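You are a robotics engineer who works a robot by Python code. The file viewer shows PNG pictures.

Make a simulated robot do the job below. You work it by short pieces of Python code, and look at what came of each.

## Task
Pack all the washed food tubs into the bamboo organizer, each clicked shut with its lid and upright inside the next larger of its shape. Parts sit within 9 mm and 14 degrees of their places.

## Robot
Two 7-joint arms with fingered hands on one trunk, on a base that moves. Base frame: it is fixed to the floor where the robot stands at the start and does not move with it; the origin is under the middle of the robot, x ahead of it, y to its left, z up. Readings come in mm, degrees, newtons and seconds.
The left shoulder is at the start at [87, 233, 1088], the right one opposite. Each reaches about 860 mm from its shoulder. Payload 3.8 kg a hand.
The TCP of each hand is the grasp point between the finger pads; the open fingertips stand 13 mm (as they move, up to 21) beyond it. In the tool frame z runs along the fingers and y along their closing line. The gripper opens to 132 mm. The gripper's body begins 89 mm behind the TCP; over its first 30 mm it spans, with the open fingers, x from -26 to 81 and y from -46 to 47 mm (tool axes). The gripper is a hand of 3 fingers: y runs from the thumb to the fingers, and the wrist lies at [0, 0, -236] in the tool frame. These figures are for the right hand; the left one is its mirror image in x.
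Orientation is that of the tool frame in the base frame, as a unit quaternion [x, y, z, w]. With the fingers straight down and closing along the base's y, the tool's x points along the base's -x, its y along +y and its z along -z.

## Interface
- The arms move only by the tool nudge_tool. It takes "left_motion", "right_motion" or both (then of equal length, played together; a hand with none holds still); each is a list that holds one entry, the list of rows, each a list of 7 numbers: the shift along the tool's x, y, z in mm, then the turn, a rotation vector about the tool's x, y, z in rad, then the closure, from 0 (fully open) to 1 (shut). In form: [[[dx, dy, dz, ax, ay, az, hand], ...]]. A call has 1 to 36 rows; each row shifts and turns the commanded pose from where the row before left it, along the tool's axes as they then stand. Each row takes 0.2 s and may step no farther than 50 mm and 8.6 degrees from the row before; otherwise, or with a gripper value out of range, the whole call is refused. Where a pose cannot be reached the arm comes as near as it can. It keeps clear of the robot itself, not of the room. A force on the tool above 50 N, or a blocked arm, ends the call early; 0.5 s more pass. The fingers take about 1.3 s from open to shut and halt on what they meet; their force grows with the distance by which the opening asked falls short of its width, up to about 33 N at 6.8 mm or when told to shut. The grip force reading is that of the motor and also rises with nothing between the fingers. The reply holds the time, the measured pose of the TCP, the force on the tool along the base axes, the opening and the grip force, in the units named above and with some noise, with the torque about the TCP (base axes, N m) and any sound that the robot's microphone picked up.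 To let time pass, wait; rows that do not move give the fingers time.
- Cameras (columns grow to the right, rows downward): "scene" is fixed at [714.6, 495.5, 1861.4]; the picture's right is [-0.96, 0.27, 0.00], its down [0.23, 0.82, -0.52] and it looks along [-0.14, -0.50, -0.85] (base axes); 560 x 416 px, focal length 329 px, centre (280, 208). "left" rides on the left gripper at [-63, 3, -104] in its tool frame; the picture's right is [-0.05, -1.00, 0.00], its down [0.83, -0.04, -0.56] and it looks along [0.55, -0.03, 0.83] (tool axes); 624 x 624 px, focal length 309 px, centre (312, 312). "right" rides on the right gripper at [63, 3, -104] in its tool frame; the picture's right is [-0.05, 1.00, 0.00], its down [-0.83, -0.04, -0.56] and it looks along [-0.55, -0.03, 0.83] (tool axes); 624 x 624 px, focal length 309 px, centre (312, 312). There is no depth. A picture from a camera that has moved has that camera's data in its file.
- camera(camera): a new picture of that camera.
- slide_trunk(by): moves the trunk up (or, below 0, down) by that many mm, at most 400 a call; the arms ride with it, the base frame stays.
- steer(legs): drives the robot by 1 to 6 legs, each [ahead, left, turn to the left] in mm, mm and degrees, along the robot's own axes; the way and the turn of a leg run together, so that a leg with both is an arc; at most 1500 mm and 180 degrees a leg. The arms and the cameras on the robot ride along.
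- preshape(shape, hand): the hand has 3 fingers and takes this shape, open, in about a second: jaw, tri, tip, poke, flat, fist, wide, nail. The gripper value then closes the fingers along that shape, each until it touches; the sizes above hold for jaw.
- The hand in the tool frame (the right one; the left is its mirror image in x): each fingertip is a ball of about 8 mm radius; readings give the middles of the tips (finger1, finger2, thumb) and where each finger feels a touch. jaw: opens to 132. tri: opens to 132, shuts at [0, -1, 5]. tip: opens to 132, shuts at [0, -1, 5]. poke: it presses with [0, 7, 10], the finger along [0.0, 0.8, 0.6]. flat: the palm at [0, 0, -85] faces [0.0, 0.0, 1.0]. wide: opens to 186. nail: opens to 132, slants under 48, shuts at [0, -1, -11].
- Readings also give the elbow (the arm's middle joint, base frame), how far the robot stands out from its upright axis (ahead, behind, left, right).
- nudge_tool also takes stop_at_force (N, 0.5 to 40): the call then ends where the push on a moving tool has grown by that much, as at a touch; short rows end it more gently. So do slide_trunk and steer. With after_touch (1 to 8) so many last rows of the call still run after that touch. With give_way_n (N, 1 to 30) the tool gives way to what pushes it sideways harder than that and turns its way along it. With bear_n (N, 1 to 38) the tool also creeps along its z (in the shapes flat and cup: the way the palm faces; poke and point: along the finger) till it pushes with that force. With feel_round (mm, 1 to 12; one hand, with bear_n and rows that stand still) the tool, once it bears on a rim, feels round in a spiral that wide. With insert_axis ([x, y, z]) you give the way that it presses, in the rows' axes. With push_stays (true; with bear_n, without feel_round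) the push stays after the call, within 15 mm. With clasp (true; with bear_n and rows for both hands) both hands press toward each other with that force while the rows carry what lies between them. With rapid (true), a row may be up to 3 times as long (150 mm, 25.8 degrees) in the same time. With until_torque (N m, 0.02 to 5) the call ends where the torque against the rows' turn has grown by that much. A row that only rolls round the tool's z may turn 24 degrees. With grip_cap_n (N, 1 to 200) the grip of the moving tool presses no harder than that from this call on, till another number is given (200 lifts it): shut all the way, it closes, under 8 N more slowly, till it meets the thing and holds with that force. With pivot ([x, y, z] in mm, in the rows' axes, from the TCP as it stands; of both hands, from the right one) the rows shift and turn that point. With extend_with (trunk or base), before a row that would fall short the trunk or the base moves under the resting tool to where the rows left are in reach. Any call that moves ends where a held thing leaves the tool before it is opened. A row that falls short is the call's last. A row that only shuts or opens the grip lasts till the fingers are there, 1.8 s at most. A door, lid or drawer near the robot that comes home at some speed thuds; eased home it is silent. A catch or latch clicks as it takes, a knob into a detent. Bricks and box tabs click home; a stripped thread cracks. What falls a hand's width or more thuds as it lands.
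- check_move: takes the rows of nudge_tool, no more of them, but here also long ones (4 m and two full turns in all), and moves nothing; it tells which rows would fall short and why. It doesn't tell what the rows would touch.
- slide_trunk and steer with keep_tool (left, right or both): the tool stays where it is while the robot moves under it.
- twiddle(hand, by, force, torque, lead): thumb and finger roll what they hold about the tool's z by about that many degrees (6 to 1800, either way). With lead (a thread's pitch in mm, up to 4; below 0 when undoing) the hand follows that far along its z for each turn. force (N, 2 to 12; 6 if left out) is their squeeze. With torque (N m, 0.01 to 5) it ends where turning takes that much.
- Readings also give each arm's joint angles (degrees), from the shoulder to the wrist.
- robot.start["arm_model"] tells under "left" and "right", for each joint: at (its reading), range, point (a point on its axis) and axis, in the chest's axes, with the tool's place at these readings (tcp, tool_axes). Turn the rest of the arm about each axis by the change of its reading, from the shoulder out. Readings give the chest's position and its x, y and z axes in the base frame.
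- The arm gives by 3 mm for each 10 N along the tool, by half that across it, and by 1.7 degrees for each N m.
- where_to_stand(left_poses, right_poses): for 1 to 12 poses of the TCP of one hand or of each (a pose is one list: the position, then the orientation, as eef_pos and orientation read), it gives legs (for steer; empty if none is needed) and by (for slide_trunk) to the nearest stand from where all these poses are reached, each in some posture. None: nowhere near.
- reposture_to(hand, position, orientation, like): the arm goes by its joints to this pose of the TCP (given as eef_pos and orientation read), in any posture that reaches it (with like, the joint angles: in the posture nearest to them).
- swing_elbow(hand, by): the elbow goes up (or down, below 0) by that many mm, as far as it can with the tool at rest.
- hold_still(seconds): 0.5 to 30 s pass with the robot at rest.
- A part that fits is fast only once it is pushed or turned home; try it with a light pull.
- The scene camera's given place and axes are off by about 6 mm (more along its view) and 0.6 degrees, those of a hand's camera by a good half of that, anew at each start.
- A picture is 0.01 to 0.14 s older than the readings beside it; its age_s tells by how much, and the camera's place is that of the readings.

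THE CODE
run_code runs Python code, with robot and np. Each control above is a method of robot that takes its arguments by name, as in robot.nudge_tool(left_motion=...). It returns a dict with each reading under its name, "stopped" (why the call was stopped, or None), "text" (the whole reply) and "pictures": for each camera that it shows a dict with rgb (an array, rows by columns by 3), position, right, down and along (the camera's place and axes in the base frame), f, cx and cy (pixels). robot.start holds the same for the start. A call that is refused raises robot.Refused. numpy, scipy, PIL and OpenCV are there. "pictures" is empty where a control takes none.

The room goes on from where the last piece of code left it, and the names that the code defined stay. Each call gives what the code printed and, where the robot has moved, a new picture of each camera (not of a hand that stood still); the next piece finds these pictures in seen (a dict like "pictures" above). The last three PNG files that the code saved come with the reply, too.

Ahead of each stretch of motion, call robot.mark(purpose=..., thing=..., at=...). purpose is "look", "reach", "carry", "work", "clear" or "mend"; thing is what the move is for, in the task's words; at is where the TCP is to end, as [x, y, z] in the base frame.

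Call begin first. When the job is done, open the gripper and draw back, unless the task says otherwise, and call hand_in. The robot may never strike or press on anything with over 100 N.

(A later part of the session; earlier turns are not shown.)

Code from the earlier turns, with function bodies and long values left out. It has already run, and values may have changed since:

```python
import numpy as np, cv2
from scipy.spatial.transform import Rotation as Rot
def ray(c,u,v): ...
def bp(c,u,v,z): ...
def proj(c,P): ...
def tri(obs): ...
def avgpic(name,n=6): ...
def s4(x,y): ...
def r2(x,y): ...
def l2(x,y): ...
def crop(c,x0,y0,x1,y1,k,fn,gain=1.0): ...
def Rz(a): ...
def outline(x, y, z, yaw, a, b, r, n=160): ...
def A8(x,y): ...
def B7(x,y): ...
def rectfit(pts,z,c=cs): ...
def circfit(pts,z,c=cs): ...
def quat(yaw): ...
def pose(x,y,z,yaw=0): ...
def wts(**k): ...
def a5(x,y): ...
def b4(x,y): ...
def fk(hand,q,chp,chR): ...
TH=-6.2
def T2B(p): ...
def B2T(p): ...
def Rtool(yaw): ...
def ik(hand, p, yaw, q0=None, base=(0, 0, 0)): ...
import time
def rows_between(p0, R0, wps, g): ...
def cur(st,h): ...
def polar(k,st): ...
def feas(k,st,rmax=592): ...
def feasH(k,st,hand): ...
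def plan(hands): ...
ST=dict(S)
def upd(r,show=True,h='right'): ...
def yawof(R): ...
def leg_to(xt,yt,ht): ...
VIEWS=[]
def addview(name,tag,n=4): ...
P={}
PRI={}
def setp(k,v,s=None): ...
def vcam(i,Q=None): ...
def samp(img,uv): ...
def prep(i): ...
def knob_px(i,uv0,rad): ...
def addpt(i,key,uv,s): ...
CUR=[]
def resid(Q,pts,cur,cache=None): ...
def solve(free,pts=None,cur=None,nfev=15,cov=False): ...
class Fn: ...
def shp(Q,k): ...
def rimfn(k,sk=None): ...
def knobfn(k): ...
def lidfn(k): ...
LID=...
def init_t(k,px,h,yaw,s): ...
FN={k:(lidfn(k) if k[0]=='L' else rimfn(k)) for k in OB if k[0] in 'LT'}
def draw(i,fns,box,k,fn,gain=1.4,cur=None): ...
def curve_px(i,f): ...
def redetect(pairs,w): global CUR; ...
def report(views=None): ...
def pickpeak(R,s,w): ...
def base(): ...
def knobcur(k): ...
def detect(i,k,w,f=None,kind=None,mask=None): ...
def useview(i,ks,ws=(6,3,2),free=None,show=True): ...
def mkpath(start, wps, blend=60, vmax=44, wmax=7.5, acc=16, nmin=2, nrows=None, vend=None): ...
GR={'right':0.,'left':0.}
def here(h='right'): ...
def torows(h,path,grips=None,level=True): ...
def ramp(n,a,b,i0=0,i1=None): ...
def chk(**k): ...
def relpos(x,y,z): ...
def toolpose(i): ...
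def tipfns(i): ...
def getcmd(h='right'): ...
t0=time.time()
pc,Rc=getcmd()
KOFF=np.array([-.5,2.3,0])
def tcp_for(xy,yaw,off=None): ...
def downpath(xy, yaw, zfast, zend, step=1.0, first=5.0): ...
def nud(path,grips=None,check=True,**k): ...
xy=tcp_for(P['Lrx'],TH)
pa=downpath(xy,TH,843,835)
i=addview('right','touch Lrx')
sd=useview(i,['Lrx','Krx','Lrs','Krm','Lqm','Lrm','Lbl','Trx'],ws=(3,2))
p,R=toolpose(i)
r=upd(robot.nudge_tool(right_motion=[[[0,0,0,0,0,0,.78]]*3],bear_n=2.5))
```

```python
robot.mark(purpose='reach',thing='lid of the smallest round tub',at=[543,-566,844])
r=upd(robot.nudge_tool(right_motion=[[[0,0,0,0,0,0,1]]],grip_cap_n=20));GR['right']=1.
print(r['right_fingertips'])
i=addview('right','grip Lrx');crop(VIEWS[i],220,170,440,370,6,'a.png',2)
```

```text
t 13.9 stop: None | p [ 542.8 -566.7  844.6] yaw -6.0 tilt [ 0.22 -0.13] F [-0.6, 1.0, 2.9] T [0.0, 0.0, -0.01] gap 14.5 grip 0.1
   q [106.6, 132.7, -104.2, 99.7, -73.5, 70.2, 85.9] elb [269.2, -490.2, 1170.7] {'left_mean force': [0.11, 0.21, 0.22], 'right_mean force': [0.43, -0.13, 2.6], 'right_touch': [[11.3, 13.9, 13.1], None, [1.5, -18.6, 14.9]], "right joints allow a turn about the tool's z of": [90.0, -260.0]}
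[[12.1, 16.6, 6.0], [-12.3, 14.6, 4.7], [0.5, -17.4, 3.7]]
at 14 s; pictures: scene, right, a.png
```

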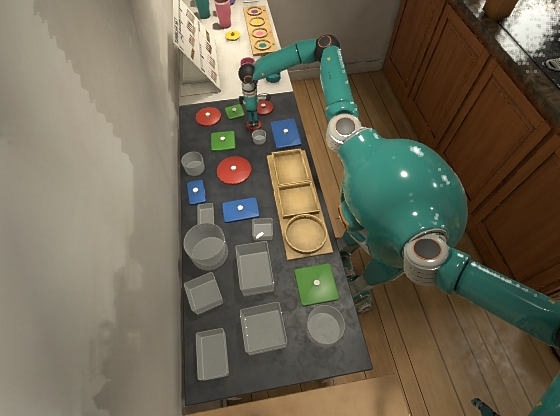

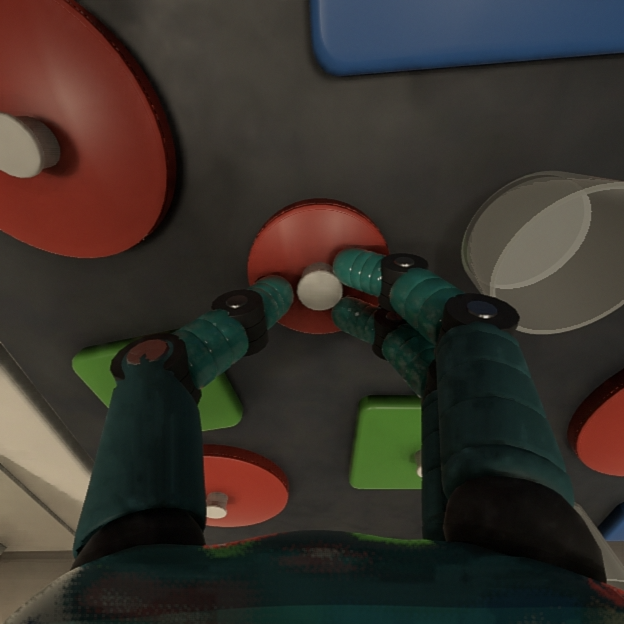

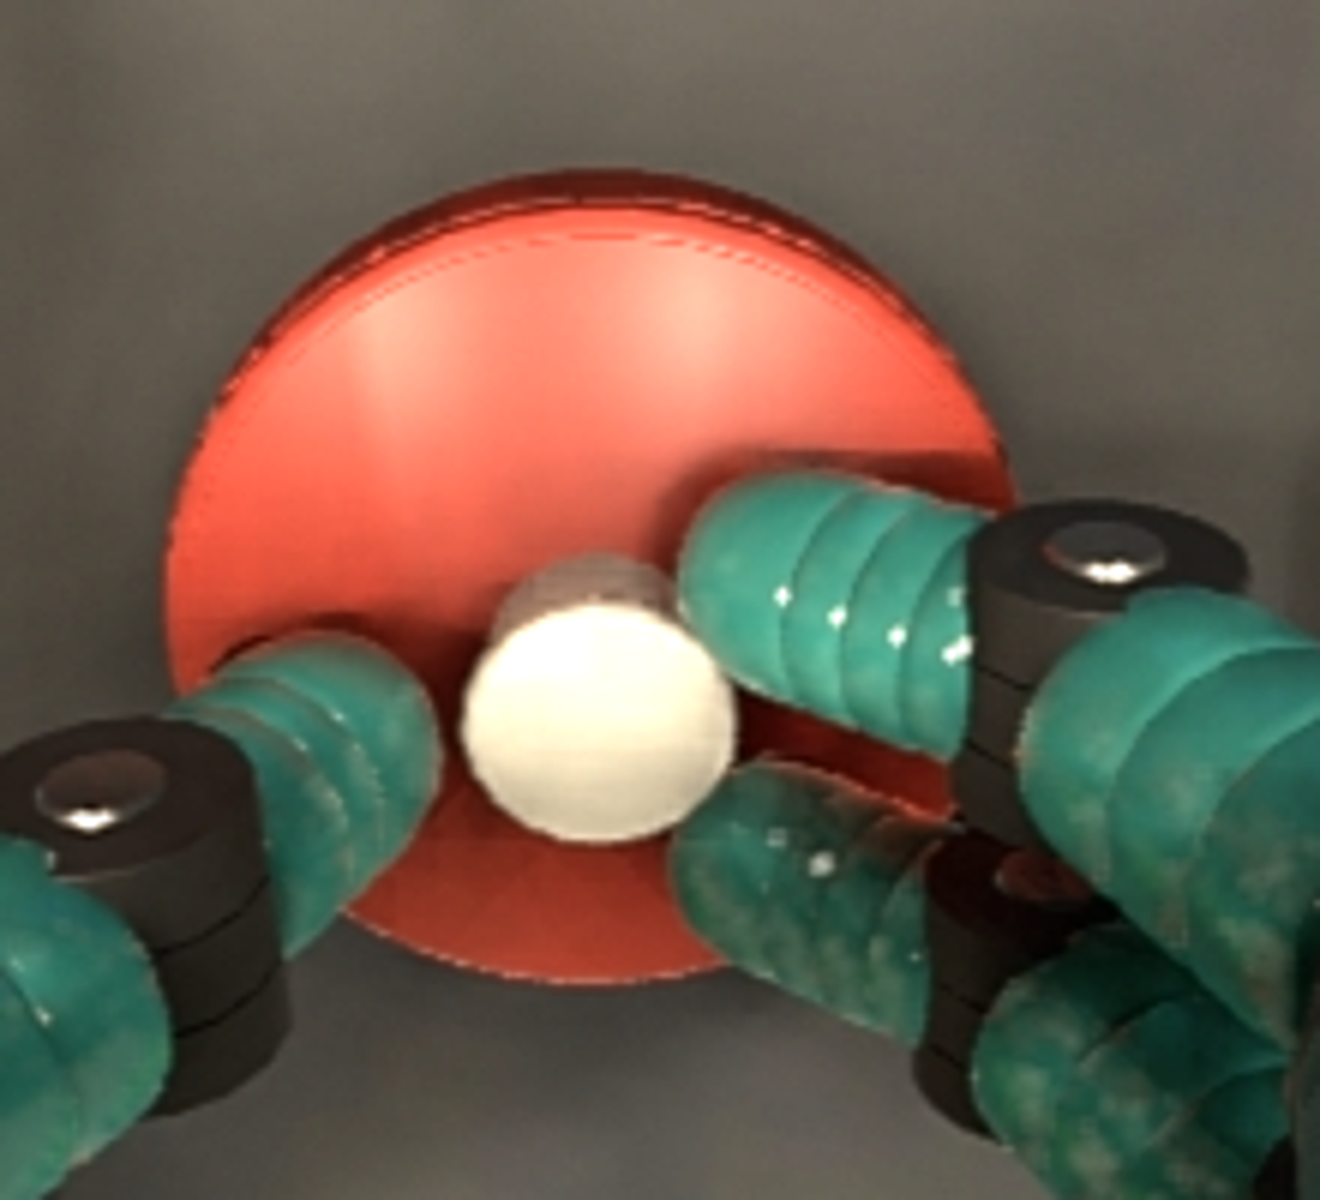

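```python
r=upd(robot.nudge_tool(right_motion=[[[0,0,0,0,0,0,1]]*3]))
print(r['right_fingertips'])
i=addview('right','grip Lrx');crop(VIEWS[i],220,170,440,370,6,'a.png',2)
```

```text
t 15.0 stop: None | p [ 543.8 -566.4  843.8] yaw -6.0 tilt [ 0.23 -0.01] F [0.9, -0.8, 2.1] T [0.05, 0.07, 0.04] gap 10.0 grip 19.6
   q [106.6, 132.6, -104.3, 99.6, -73.4, 70.1, 85.8] elb [268.4, -492.1, 1173.7] {'left_mean force': [-0.12, 0.1, -0.25], 'right_mean force': [0.33, -0.34, 3.03], 'right_touch': [[9.0, 12.5, 7.0], [-7.2, 6.7, 4.0], [1.2, -5.7, 4.2]], "right joints allow a turn about the tool's z of": [90.0, -260.0]}
[[12.2, 14.8, 5.6], [-12.0, 9.1, 3.8], [-0.3, -11.2, 3.8]]
at 15 s; pictures: scene, right, a.png
```

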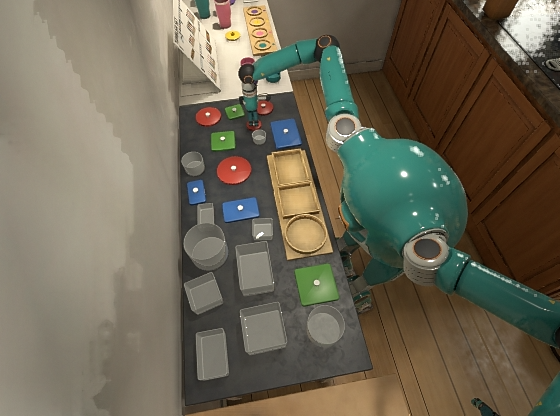

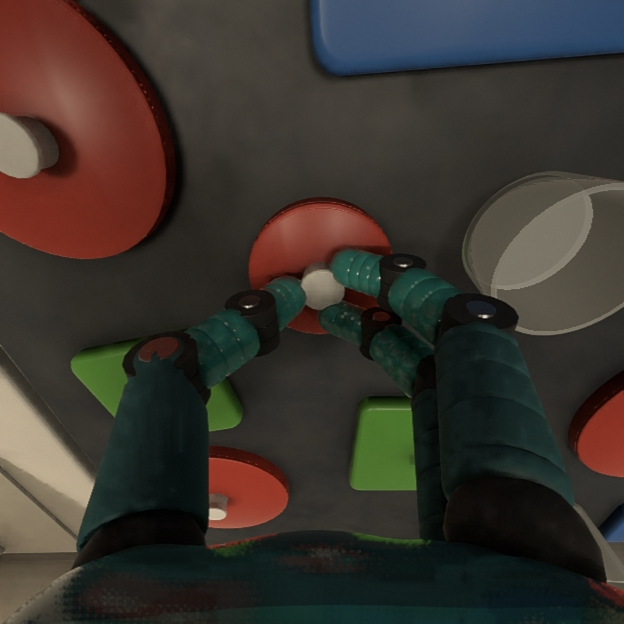

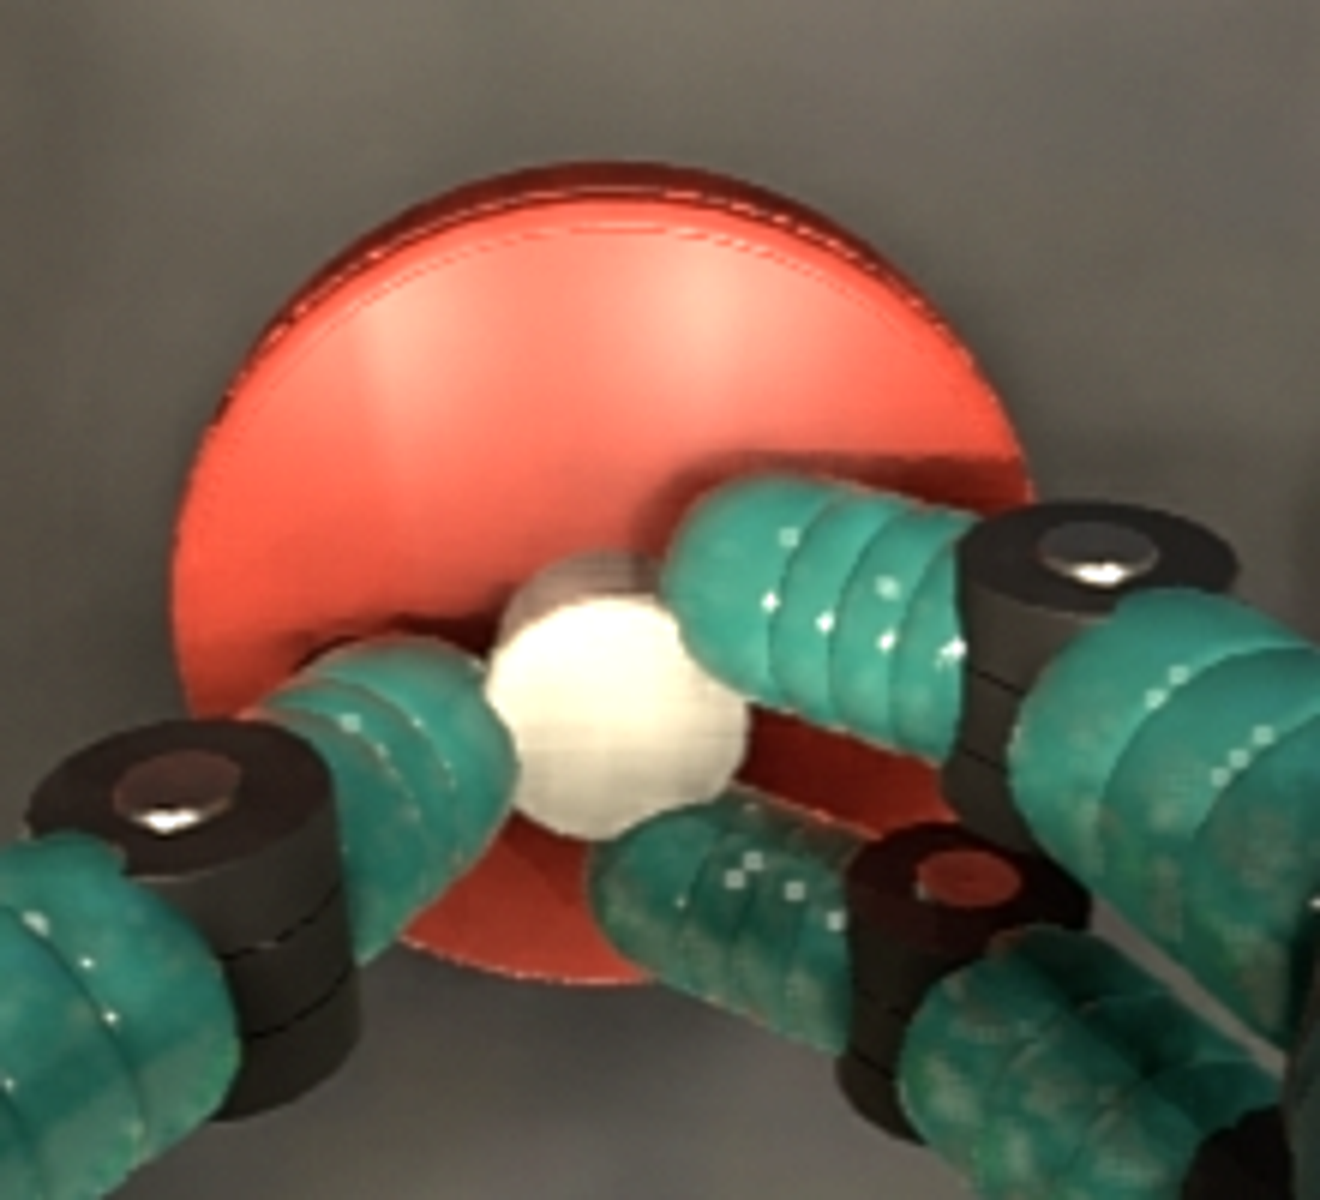

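```python
PRI['zk']=(np.array([841.3]),np.array([.7]))
setp('le',[2,.5,.5],[1,.5,.5]) # edge rounding, edge bias (px) of hand cameras, of scene camera
def lidsil(Q,c,sk,cam_local):
    X,N=outline(0,0,0,0,*shp(Q,sk));d=cam_local-(X-[0,0,Q['lz'][0]])
    dn=(d*N).sum(1);dz=d[:,2];h=np.hypot(dn,dz);mn,mz=dz/h,-dn/h;re=Q['le'][0]
    eb=(Q['le'][1] if c['cx']>300 else Q['le'][2])*np.linalg.norm(d,axis=1)/c['f']
    top=dn<0
    X=X+N*(np.where(top,-re+re*mn,0)+eb*mn)[:,None]
    X[:,2]=np.where(top,-Q['lz'][0]-re+re*mz,-Q['lz'][1])+eb*mz
    return X,N
def lidfn(k):
    def f(Q,c):
        o=np.array([Q[k][0],Q[k][1],Q['zk'][0]]);R=Rz(Q[k][2]);X,N=lidsil(Q,c,'S'+k,R.T@(c['position']-o))
        return X@R.T+o,N@R.T
    return Fn(f,[k,'S'+k,'zk','lz','le'])
for k in LID: FN[k]=lidfn(k)
for o in CUR: o['fn']=FN[o['k']];o['keys']=o['fn'].keys
t0=time.time();sd=solve(list(P),nfev=3);redetect([(o['view'],o['k']) for o in CUR],2);sd=solve(list(P),nfev=2);print(time.time()-t0)
for k in ['cal_right','zk','lz','le','rk','Lrx','SLrx','SLrs','SLrl','SLqm','Trx','STrx','Trs']: print(k,P[k],sd[k])
report([6,7,9])
xy=tcp_for(P['Trx'],TH,[1.5,4])
s=here();pa=mkpath(s,[(s[0],s[1],902,TH),(*xy,902,TH),(*xy,886,TH)],blend=[22,12],vmax=25,acc=8)
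print(len(pa))
robot.mark(purpose='carry',thing='lid of the smallest round tub',at=[*map(float,xy),872])
r=nud(pa);print(pa[-1],r['right_fingertips'])
i=addview('right','lid over Trx');print(i);crop(VIEWS[i],220,170,440,370,6,'a.png',2)
```

```text
19.24440908432007
cal_right [-0.56 -0.32 -5.07  0.01  0.16 -0.29] [1.   1.   0.81 0.06 0.05 0.07]
zk [841.11] [0.67]
lz [11.55 20.21] [0.32 0.19]
le [1.58 0.22 0.41] [0.54 0.08 0.1 ]
rk [9.44] [0.03]
Lrx [ 543.08 -563.28    0.  ] [1.13 1.01 0.  ]
SLrx [32.25] [0.09]
SLrs [44.23] [0.12]
SLrl [68.18] [0.24]
SLqm [49.2   7.68] [0.16 0.99]
Trx [ 539.85 -471.7     0.    853.8 ] [1.06 0.97 0.   0.69]
STrx [27.78] [0.05]
Trs [ 826.42 -397.75    0.    875.55] [1.67 1.32 0.   1.1 ]
6 Lrx n160 0.27; 6 Krx n48 0.08; 6 Lrs n160 0.30; 6 Krs n48 0.15; 6 Lqs n160 0.20; 6 Kqs n48 0.09; 6 Lqm n160 0.29; 6 Kqm n48 0.07; 6 Lrm n160 0.16; 6 Krm n48 0.10; 6 Lbl n68 0.14; 6 Lrl n51 0.15; 6 Trx n160 0.12; 7 Lrx n142 0.37; 7 Krx n38 0.15; 7 Lrs n98 0.51; 7 Krs n47 0.20; 7 Kqm n48 0.20; 7 Krm n48 0.21; 7 Lqm n83 0.15; 7 Lrm n108 0.17; 7 Lbl n36 0.14; 7 Trx n114 0.11; 9 Lrx n110 0.27; 9 Krx n23 0.10; 9 Lrs n79 0.25; 9 Krm n48 0.27; 9 Lqm n69 0.26; 9 Lrm n95 0.25; 9 Lbl n17 0.16; 9 Trx n44 0.16; 
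10
t 16.6 stop: stopped in row 6 (right hand): the held thing left the tool; the commanded pose is now the measured one | p [ 542.7 -560.5  895.7] yaw -6.0 tilt [ 0.23 -0.01] F [-0.4, 0.6, -0.3] T [0.0, 0.02, -0.03] gap 0.1 grip 15.2
   q [106.9, 135.2, -95.7, 100.4, -72.7, 79.1, 86.8] elb [253.9, -488.7, 1178.7] {"right joints allow a turn about the tool's z of": [90.0, -260.0], 'stopped in row 6 (right hand)': 'the held thing left the tool; the commanded pose is now the measured one'}
[ 540.91 -475.84  886.     -6.2 ] [[12.5, 7.0, 5.3], [-12.1, 5.0, 5.3], [0.2, -6.0, 4.0]]
12
at 17 s; pictures: scene, right, a.png
```

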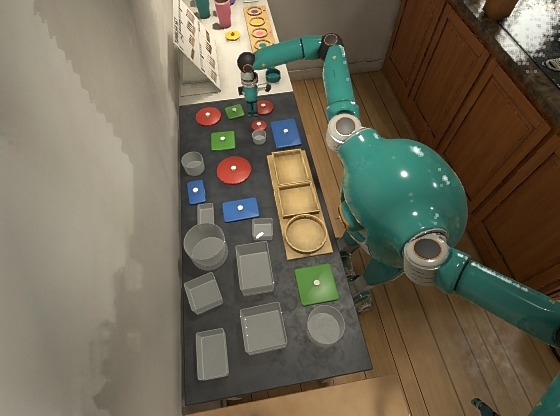

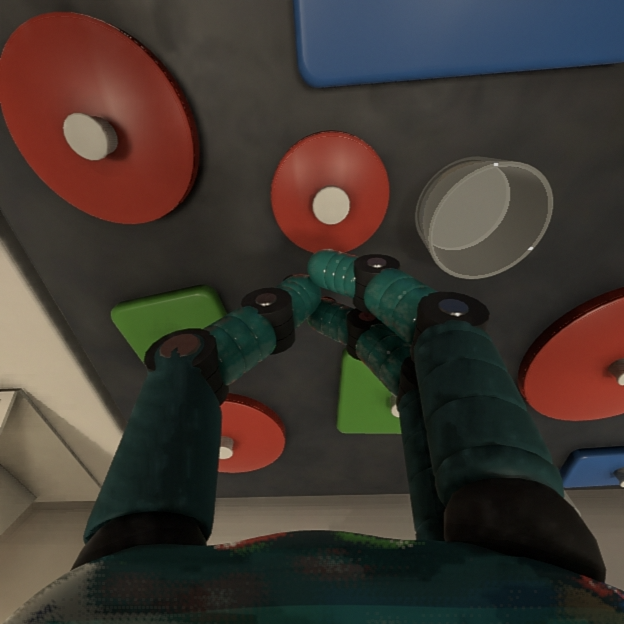

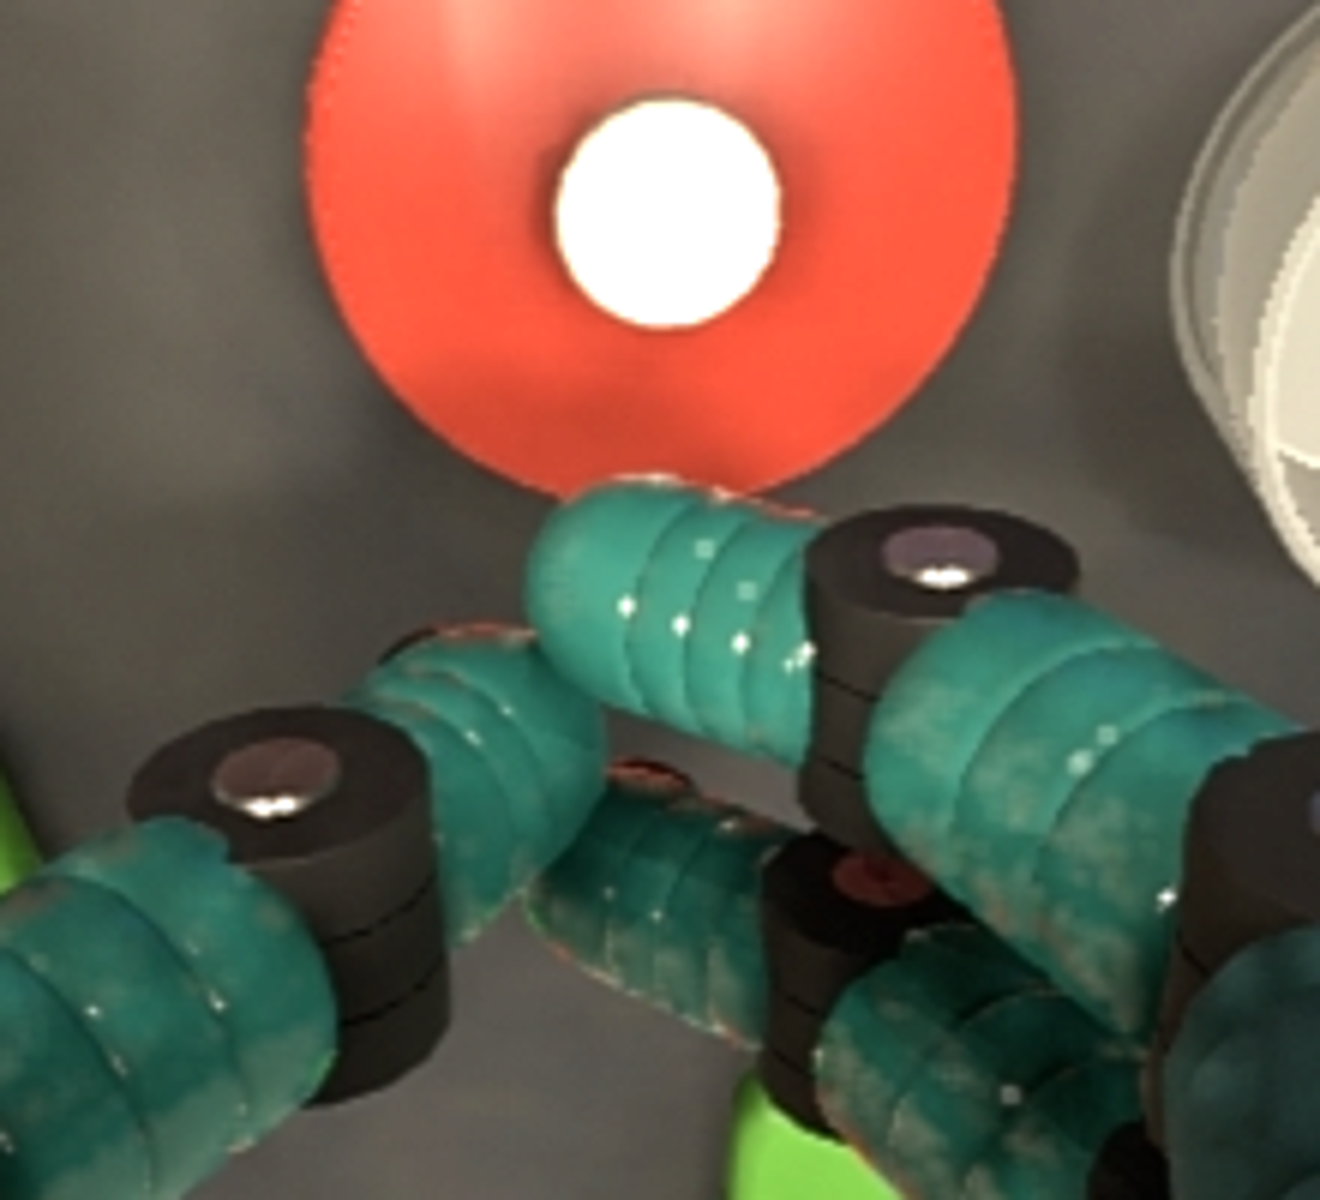

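```python
def tool_ray(i,u,v,x):
    p,R=toolpose(i);o,d=ray(vcam(i),u,v);o=R.T@(o-p);d=R.T@d;return o+d*(x-o[0])/d[0]
for nm,i,u,v,x in [('f1 dist',11,403,262,21),('f1 mid',11,480,309,23),('th dist',11,249.7,300.8,9),('th mid',11,158,349,11),('f2 dist',11,381.5,316.5,-3),
   ('open f1 dist',6,528,265,21),('open f1 mid',6,555,323,23),('open th dist',6,112,308,9),('open th mid',6,98,367,11)]:
    print(nm,tool_ray(i,u,v,x))
def newlid(k,k2,xy=None,yaw=None):
    # a lid that has moved gets a new pose entry
    P[k2]=P[k].copy()
    if xy is not None: P[k2][:2]=xy
    if yaw is not None: P[k2][2]=yaw
    PRI[k2]=(P[k2].copy(),np.array([30,30,20 if k[1]!='r' else 1e-3]))
    def f(Q,c):
        o=np.array([Q[k2][0],Q[k2][1],Q['zk'][0]]);R=Rz(Q[k2][2]);X,N=lidsil(Q,c,'S'+k[:3],R.T@(c['position']-o))
        return X@R.T+o,N@R.T
    FN[k2]=Fn(f,[k2,'S'+k[:3],'zk','lz','le']);FN['K'+k2[1:]]=knobcur(k2)
newlid('Lrx','Lrx2',bp(vcam(12),220+667/6,170+212/6,P['zk'][0])[:2])
sd=useview(12,['Lrx2','Krx2','Lrs','Krs','Trx','Lbl','Lrl','Lqm'],ws=(3,2),free=['v12','Lrx2'])
print(P['Lrx2'],P['Lrx'])
newlid('Lrx','Lrx1')
sd=useview(11,['Lrx1','Lrs','Trx','Lbl','Lqm'],ws=(3,2),free=['v11','Lrx1'])
p,R=toolpose(11);print(R.T@(np.r_[P['Lrx1'][:2],P['zk']]-p))
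def stem(k,r,h):
    return lambda Q,c: outline(Q[k][0],Q[k][1],Q['zk'][0]-h,0,r,r,r,60)
draw(7,[stem('Lrs',8,12),stem('Lrs',9.44,0),stem('Lrs',9.44,2)],(10,90,120,190),10,'a.png',1.8)
draw(9,[stem('Lrm',8,12),stem('Lrm',9.44,0)],(190,480,245,530),18,'b.png',1.5)
crop(VIEWS[12],260,230,420,370,9,'c.png',3)
```

```text
f1 dist [ 21.    31.42 -11.08]
f1 mid [ 23.    41.93 -44.08]
th dist [  9.   -22.46 -12.81]
th mid [ 11.   -43.63 -40.6 ]
f2 dist [-3.   26.57 -8.51]
open f1 dist [ 21.    67.8  -20.33]
open f1 mid [ 23.    54.38 -52.89]
open th dist [  9.   -70.13 -16.39]
open th mid [ 11.   -55.21 -48.81]
12 Lrx2 n144 0.11; 12 Krx2 n48 0.10; 12 Lrs n138 0.34; 12 Krs n48 0.18; 12 Trx n159 0.11; 12 Lbl n47 0.10; 12 Lrl n76 0.24; 12 Lqm n63 0.21; 
v [ 0.21  0.03 -0.49 -0.    0.03  0.02] cal [-0.56 -0.32 -5.07  0.01  0.16 -0.29] None
[ 522.15 -546.79    0.  ] [ 543.08 -563.28    0.  ]
11 Lrx1 n57 0.46; 11 Lrs n83 0.28; 11 Trx n50 0.12; 11 Lbl n15 0.22; 11 Lqm n67 0.24; 
v [ 0.17  0.71 -0.2  -0.02 -0.04  0.04] cal [-0.56 -0.32 -5.07  0.01  0.16 -0.29] None
[0.93 3.57 3.27]
at 17 s; pictures: a.png, b.png, c.png
```

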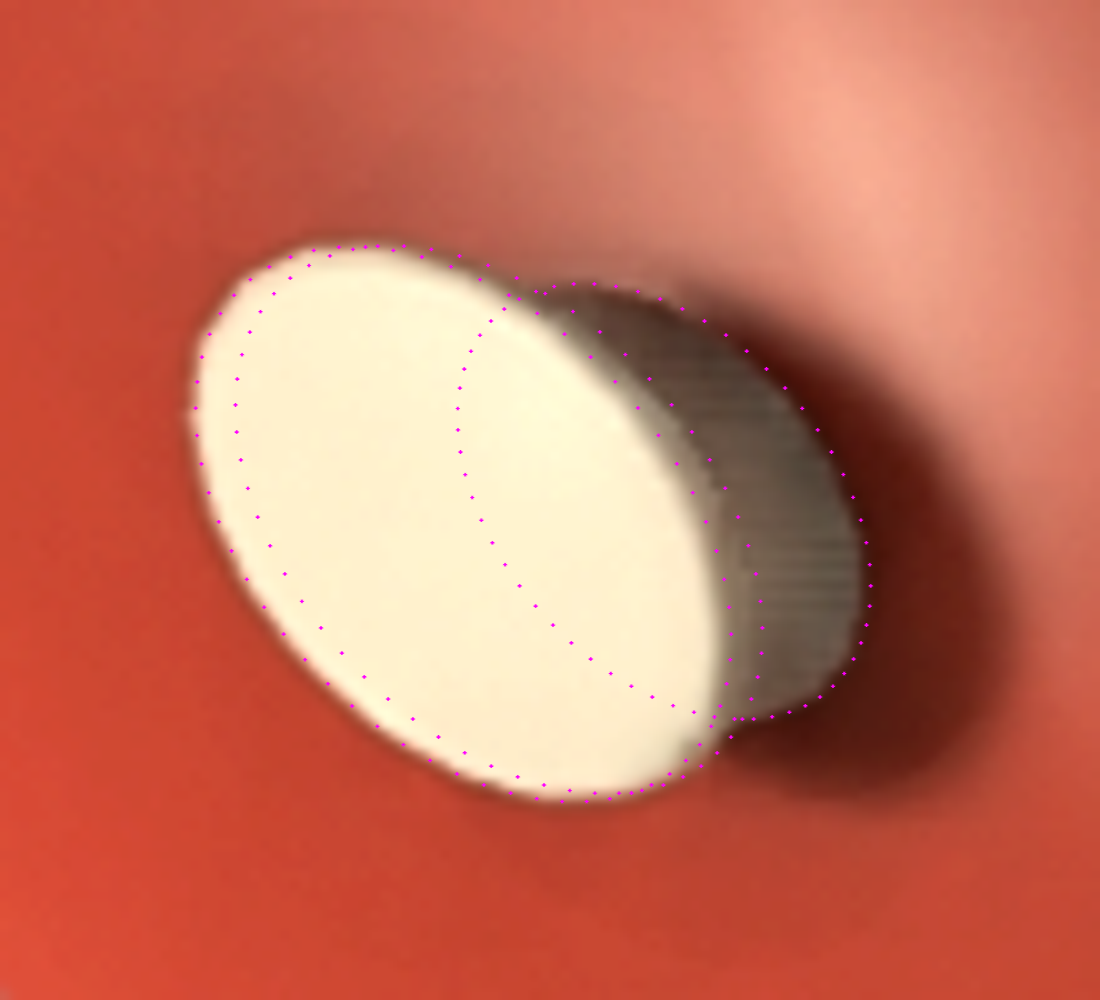

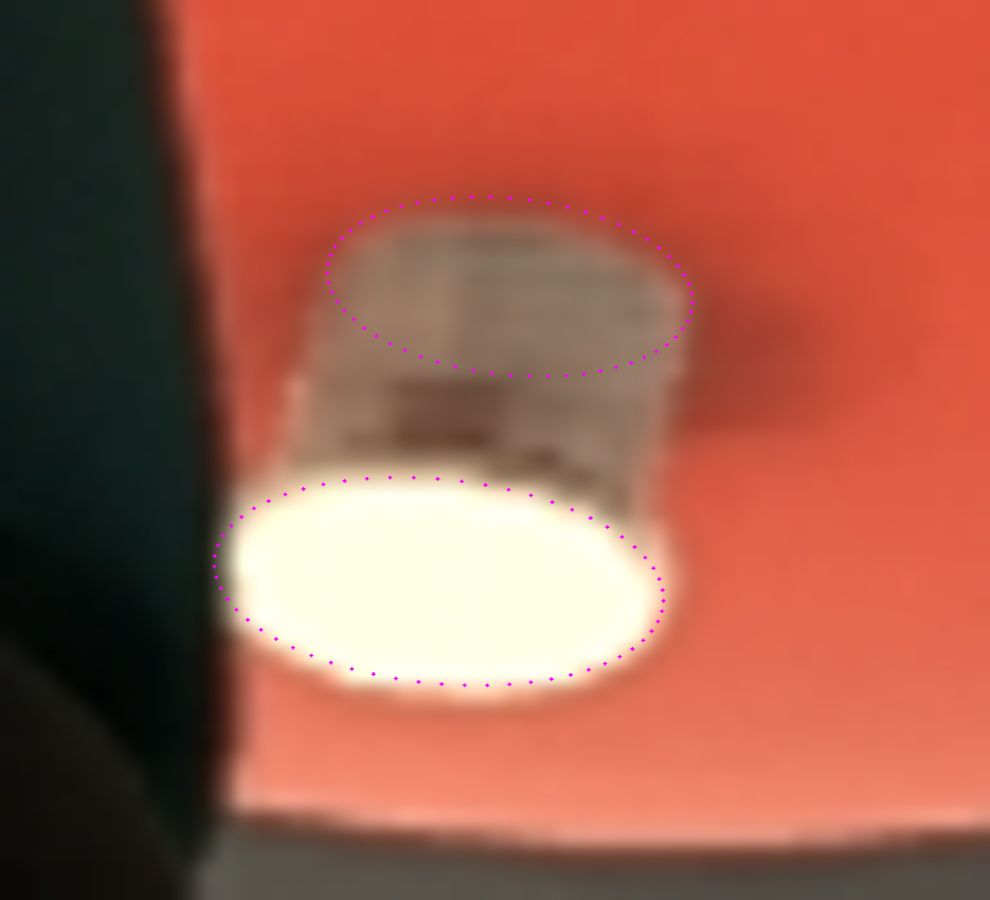

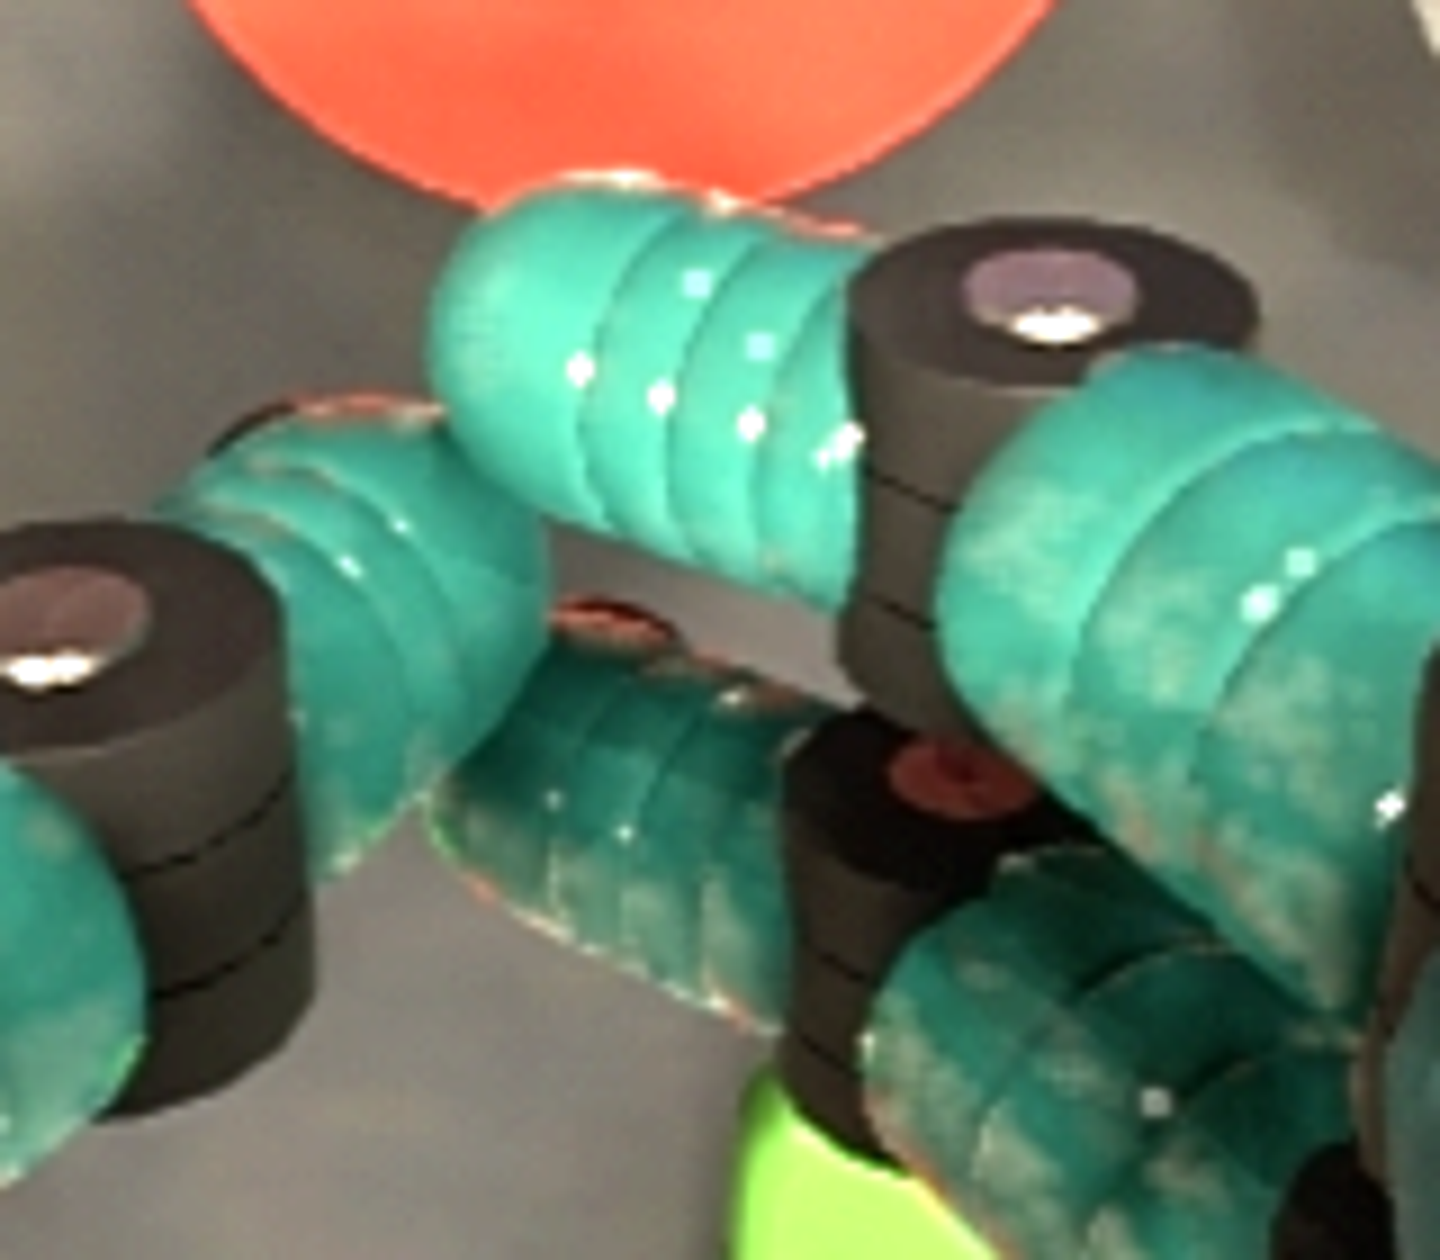

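```python
xy=tcp_for(P['Lrx2'],TH)
robot.mark(purpose='mend',thing='lid of the smallest round tub',at=[*map(float,xy),835])
r=upd(robot.preshape(shape='nail',hand='right'));GR['right']=0.
print(r['right_fingertips'])
pa=mkpath(here(),[(*xy,868,TH)],nrows=6,vmax=12,acc=4)
r=nud(pa,ramp(6,0,.78,0,5));print(pa[-1],r['right_fingertips'])
i=addview('right','nail over Lrx');print(i);crop(VIEWS[i],180,170,480,390,5,'a.png',2.3)
```

```text
t 17.6 stop: None | p [ 542.6 -560.3  895.7] yaw -6.0 tilt [ 0.23 -0.01] F [-0.3, 0.2, 1.2] T [-0.02, -0.01, -0.03] gap 131.3 grip 0.1
   q [106.9, 135.2, -95.7, 100.4, -72.8, 79.1, 86.8] elb [253.9, -488.7, 1178.7] {}
[[12.6, 69.9, 7.2], [-11.7, 65.8, 8.4], [-0.5, -70.1, 7.3]]
t 19.3 stop: None | p [ 521.2 -548.4  867.9] yaw -6.0 tilt [ 0.23 -0.01] F [0.2, 0.5, 0.0] T [-0.01, 0.0, -0.07] gap 43.3 grip 0.0
   q [105.3, 138.2, -99.4, 106.3, -73.9, 73.4, 88.1] elb [237.9, -481.3, 1179.6] {"right joints allow a turn about the tool's z of": [80.0, -260.0]}
[ 521.4  -549.02  868.     -6.2 ] [[11.6, 23.8, -11.4], [-11.8, 23.1, -10.8], [0.1, -31.2, -10.3]]
13
at 19 s; pictures: scene, right, a.png
```

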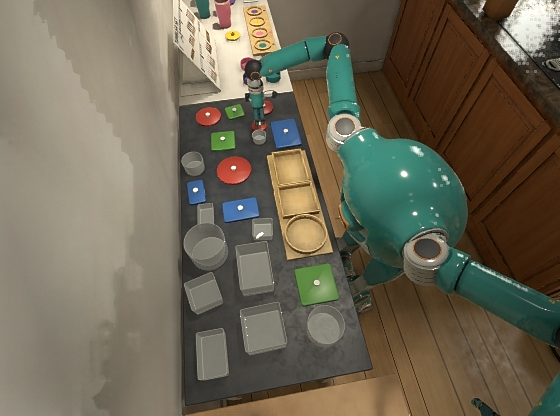

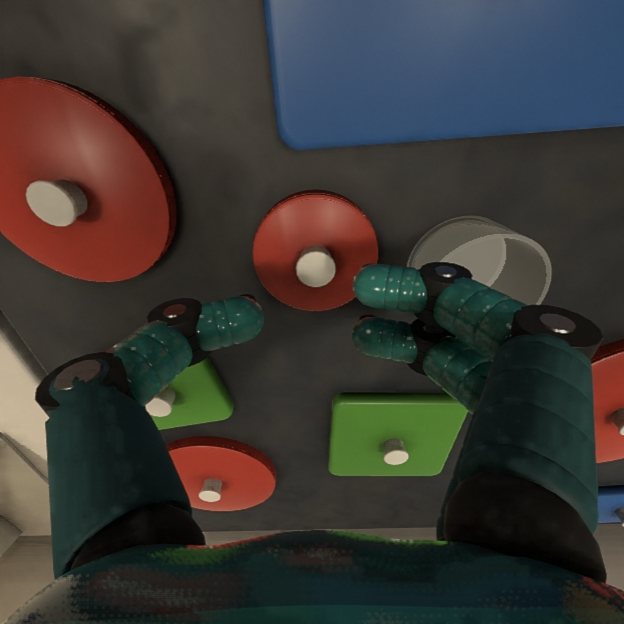

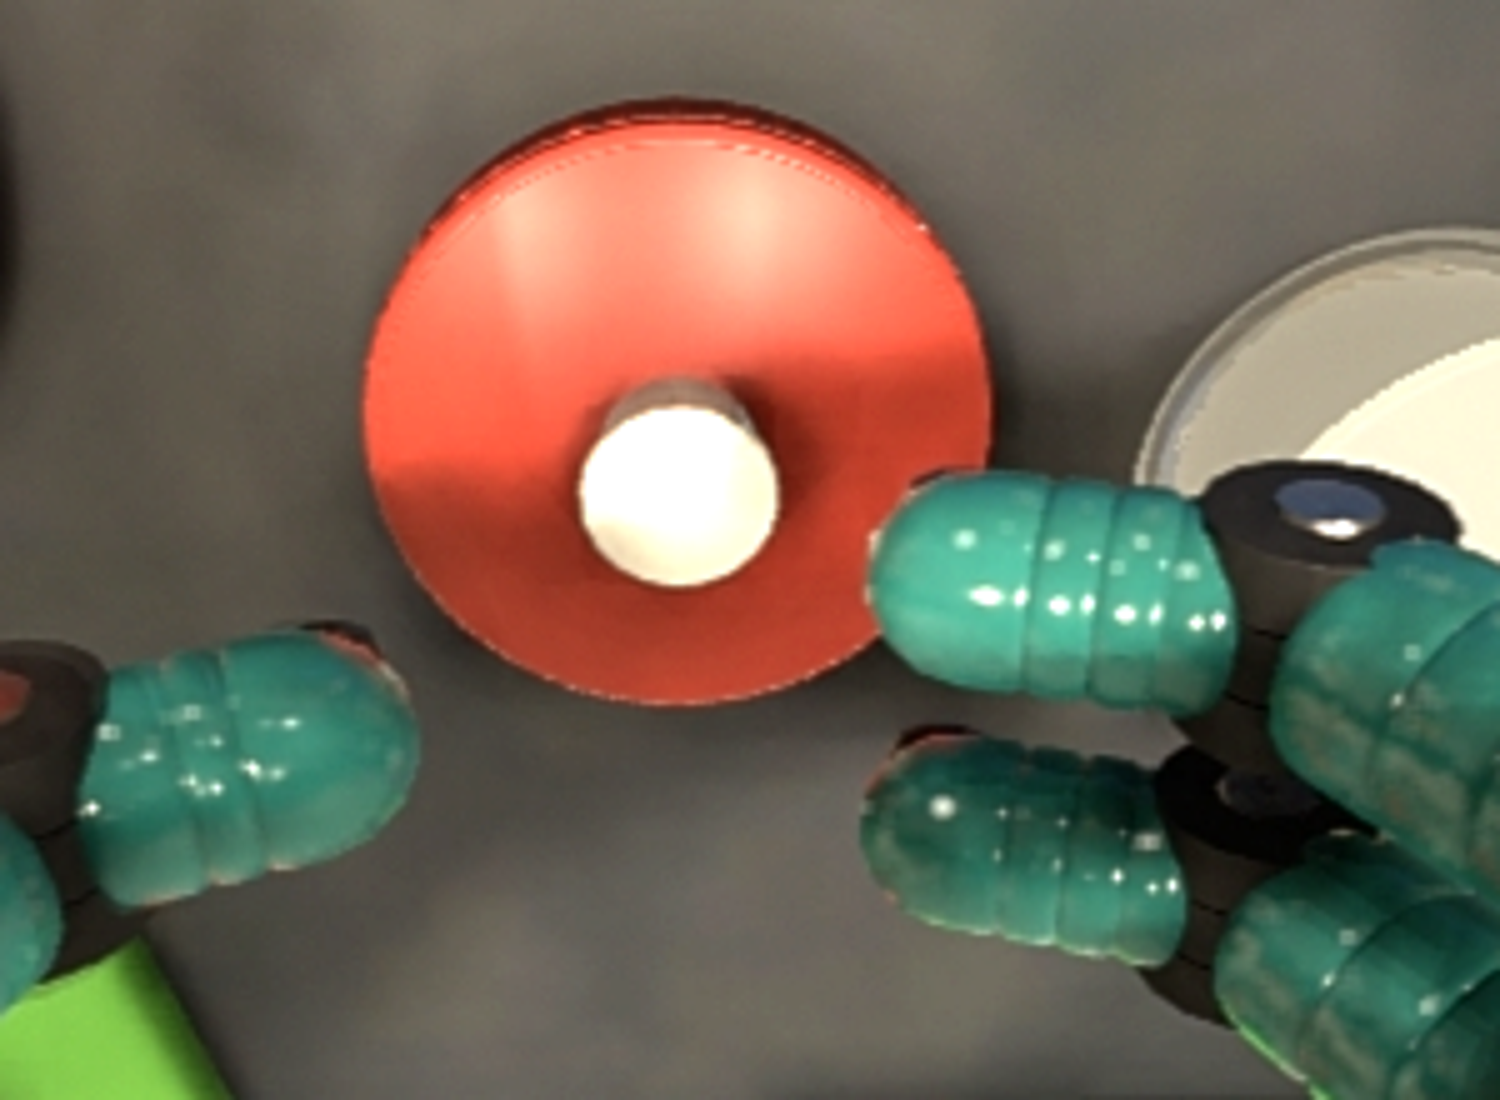

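```python
i=addview('right','nail over Lrx',8);print(i)
sd=useview(i,['Lrx2','Krx2','Lrs','Krs','Trx','Lbl','Krm','Kqm','Lqm'],ws=(3,2),free=['v%d'%i,'Lrx2'])
crop(VIEWS[i],215,280,275,340,16,'a.png',2.6);crop(VIEWS[i],340,250,420,365,12,'b.png',2.8)
for nm,u,v,x in [('th nail',180+372/5,170+630/5,4),('th nail',180+305/5,170+625/5,4),('f2 nail',180+900/5,170+740/5,-8),('f2 nail',180+970/5,170+728/5,-8),('f1 dist',180+1330/5,170+505/5,21),('f1 mid',558,323,23),('th dist',175,310,9),('th mid',78,373,11),('f1 tip',180+868/5,170+575/5,12),('th tip',180+420/5,170+745/5,0)]:
    print(nm,tool_ray(i,u,v,x))
print(robot.check_move(right_motion=[[[0,0,0,0,0,0,.78]]])['text'],here())
```

```text
14
14 Lrx2 n141 0.30; 14 Krx2 n19 0.10; 14 Lrs n111 0.38; 14 Krs n47 0.17; 14 Trx n53 0.14; 14 Lbl n53 0.28; 14 Krm n48 0.19; 14 Kqm n48 0.15; 14 Lqm n143 0.33; 
v [0.78 1.23 0.47 0.05 0.08 0.02] cal [-0.56 -0.32 -5.07  0.01  0.16 -0.29] None
th nail [  4.   -24.05  -1.22]
th nail [  4.   -29.71   0.  ]
f2 nail [-8.   18.57 -2.26]
f2 nail [-8.  24.6 -0.9]
f1 dist [ 21.    42.38 -19.34]
f1 mid [ 23.    55.83 -51.08]
th dist [  9.   -48.87 -17.27]
th mid [ 11.   -62.07 -49.42]
f1 tip [12.   14.49 -9.83]
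th tip [  0.   -19.32 -11.9 ]
every row is in reach
right fingertips at the last pose, as now bent (base frame): [[512.0, -525.0, 878.0], [536.0, -528.0, 878.0], [518.0, -577.0, 879.0]] [ 521.2  -548.4   867.9    -5.96]
at 19 s; pictures: scene, a.png, b.png
```

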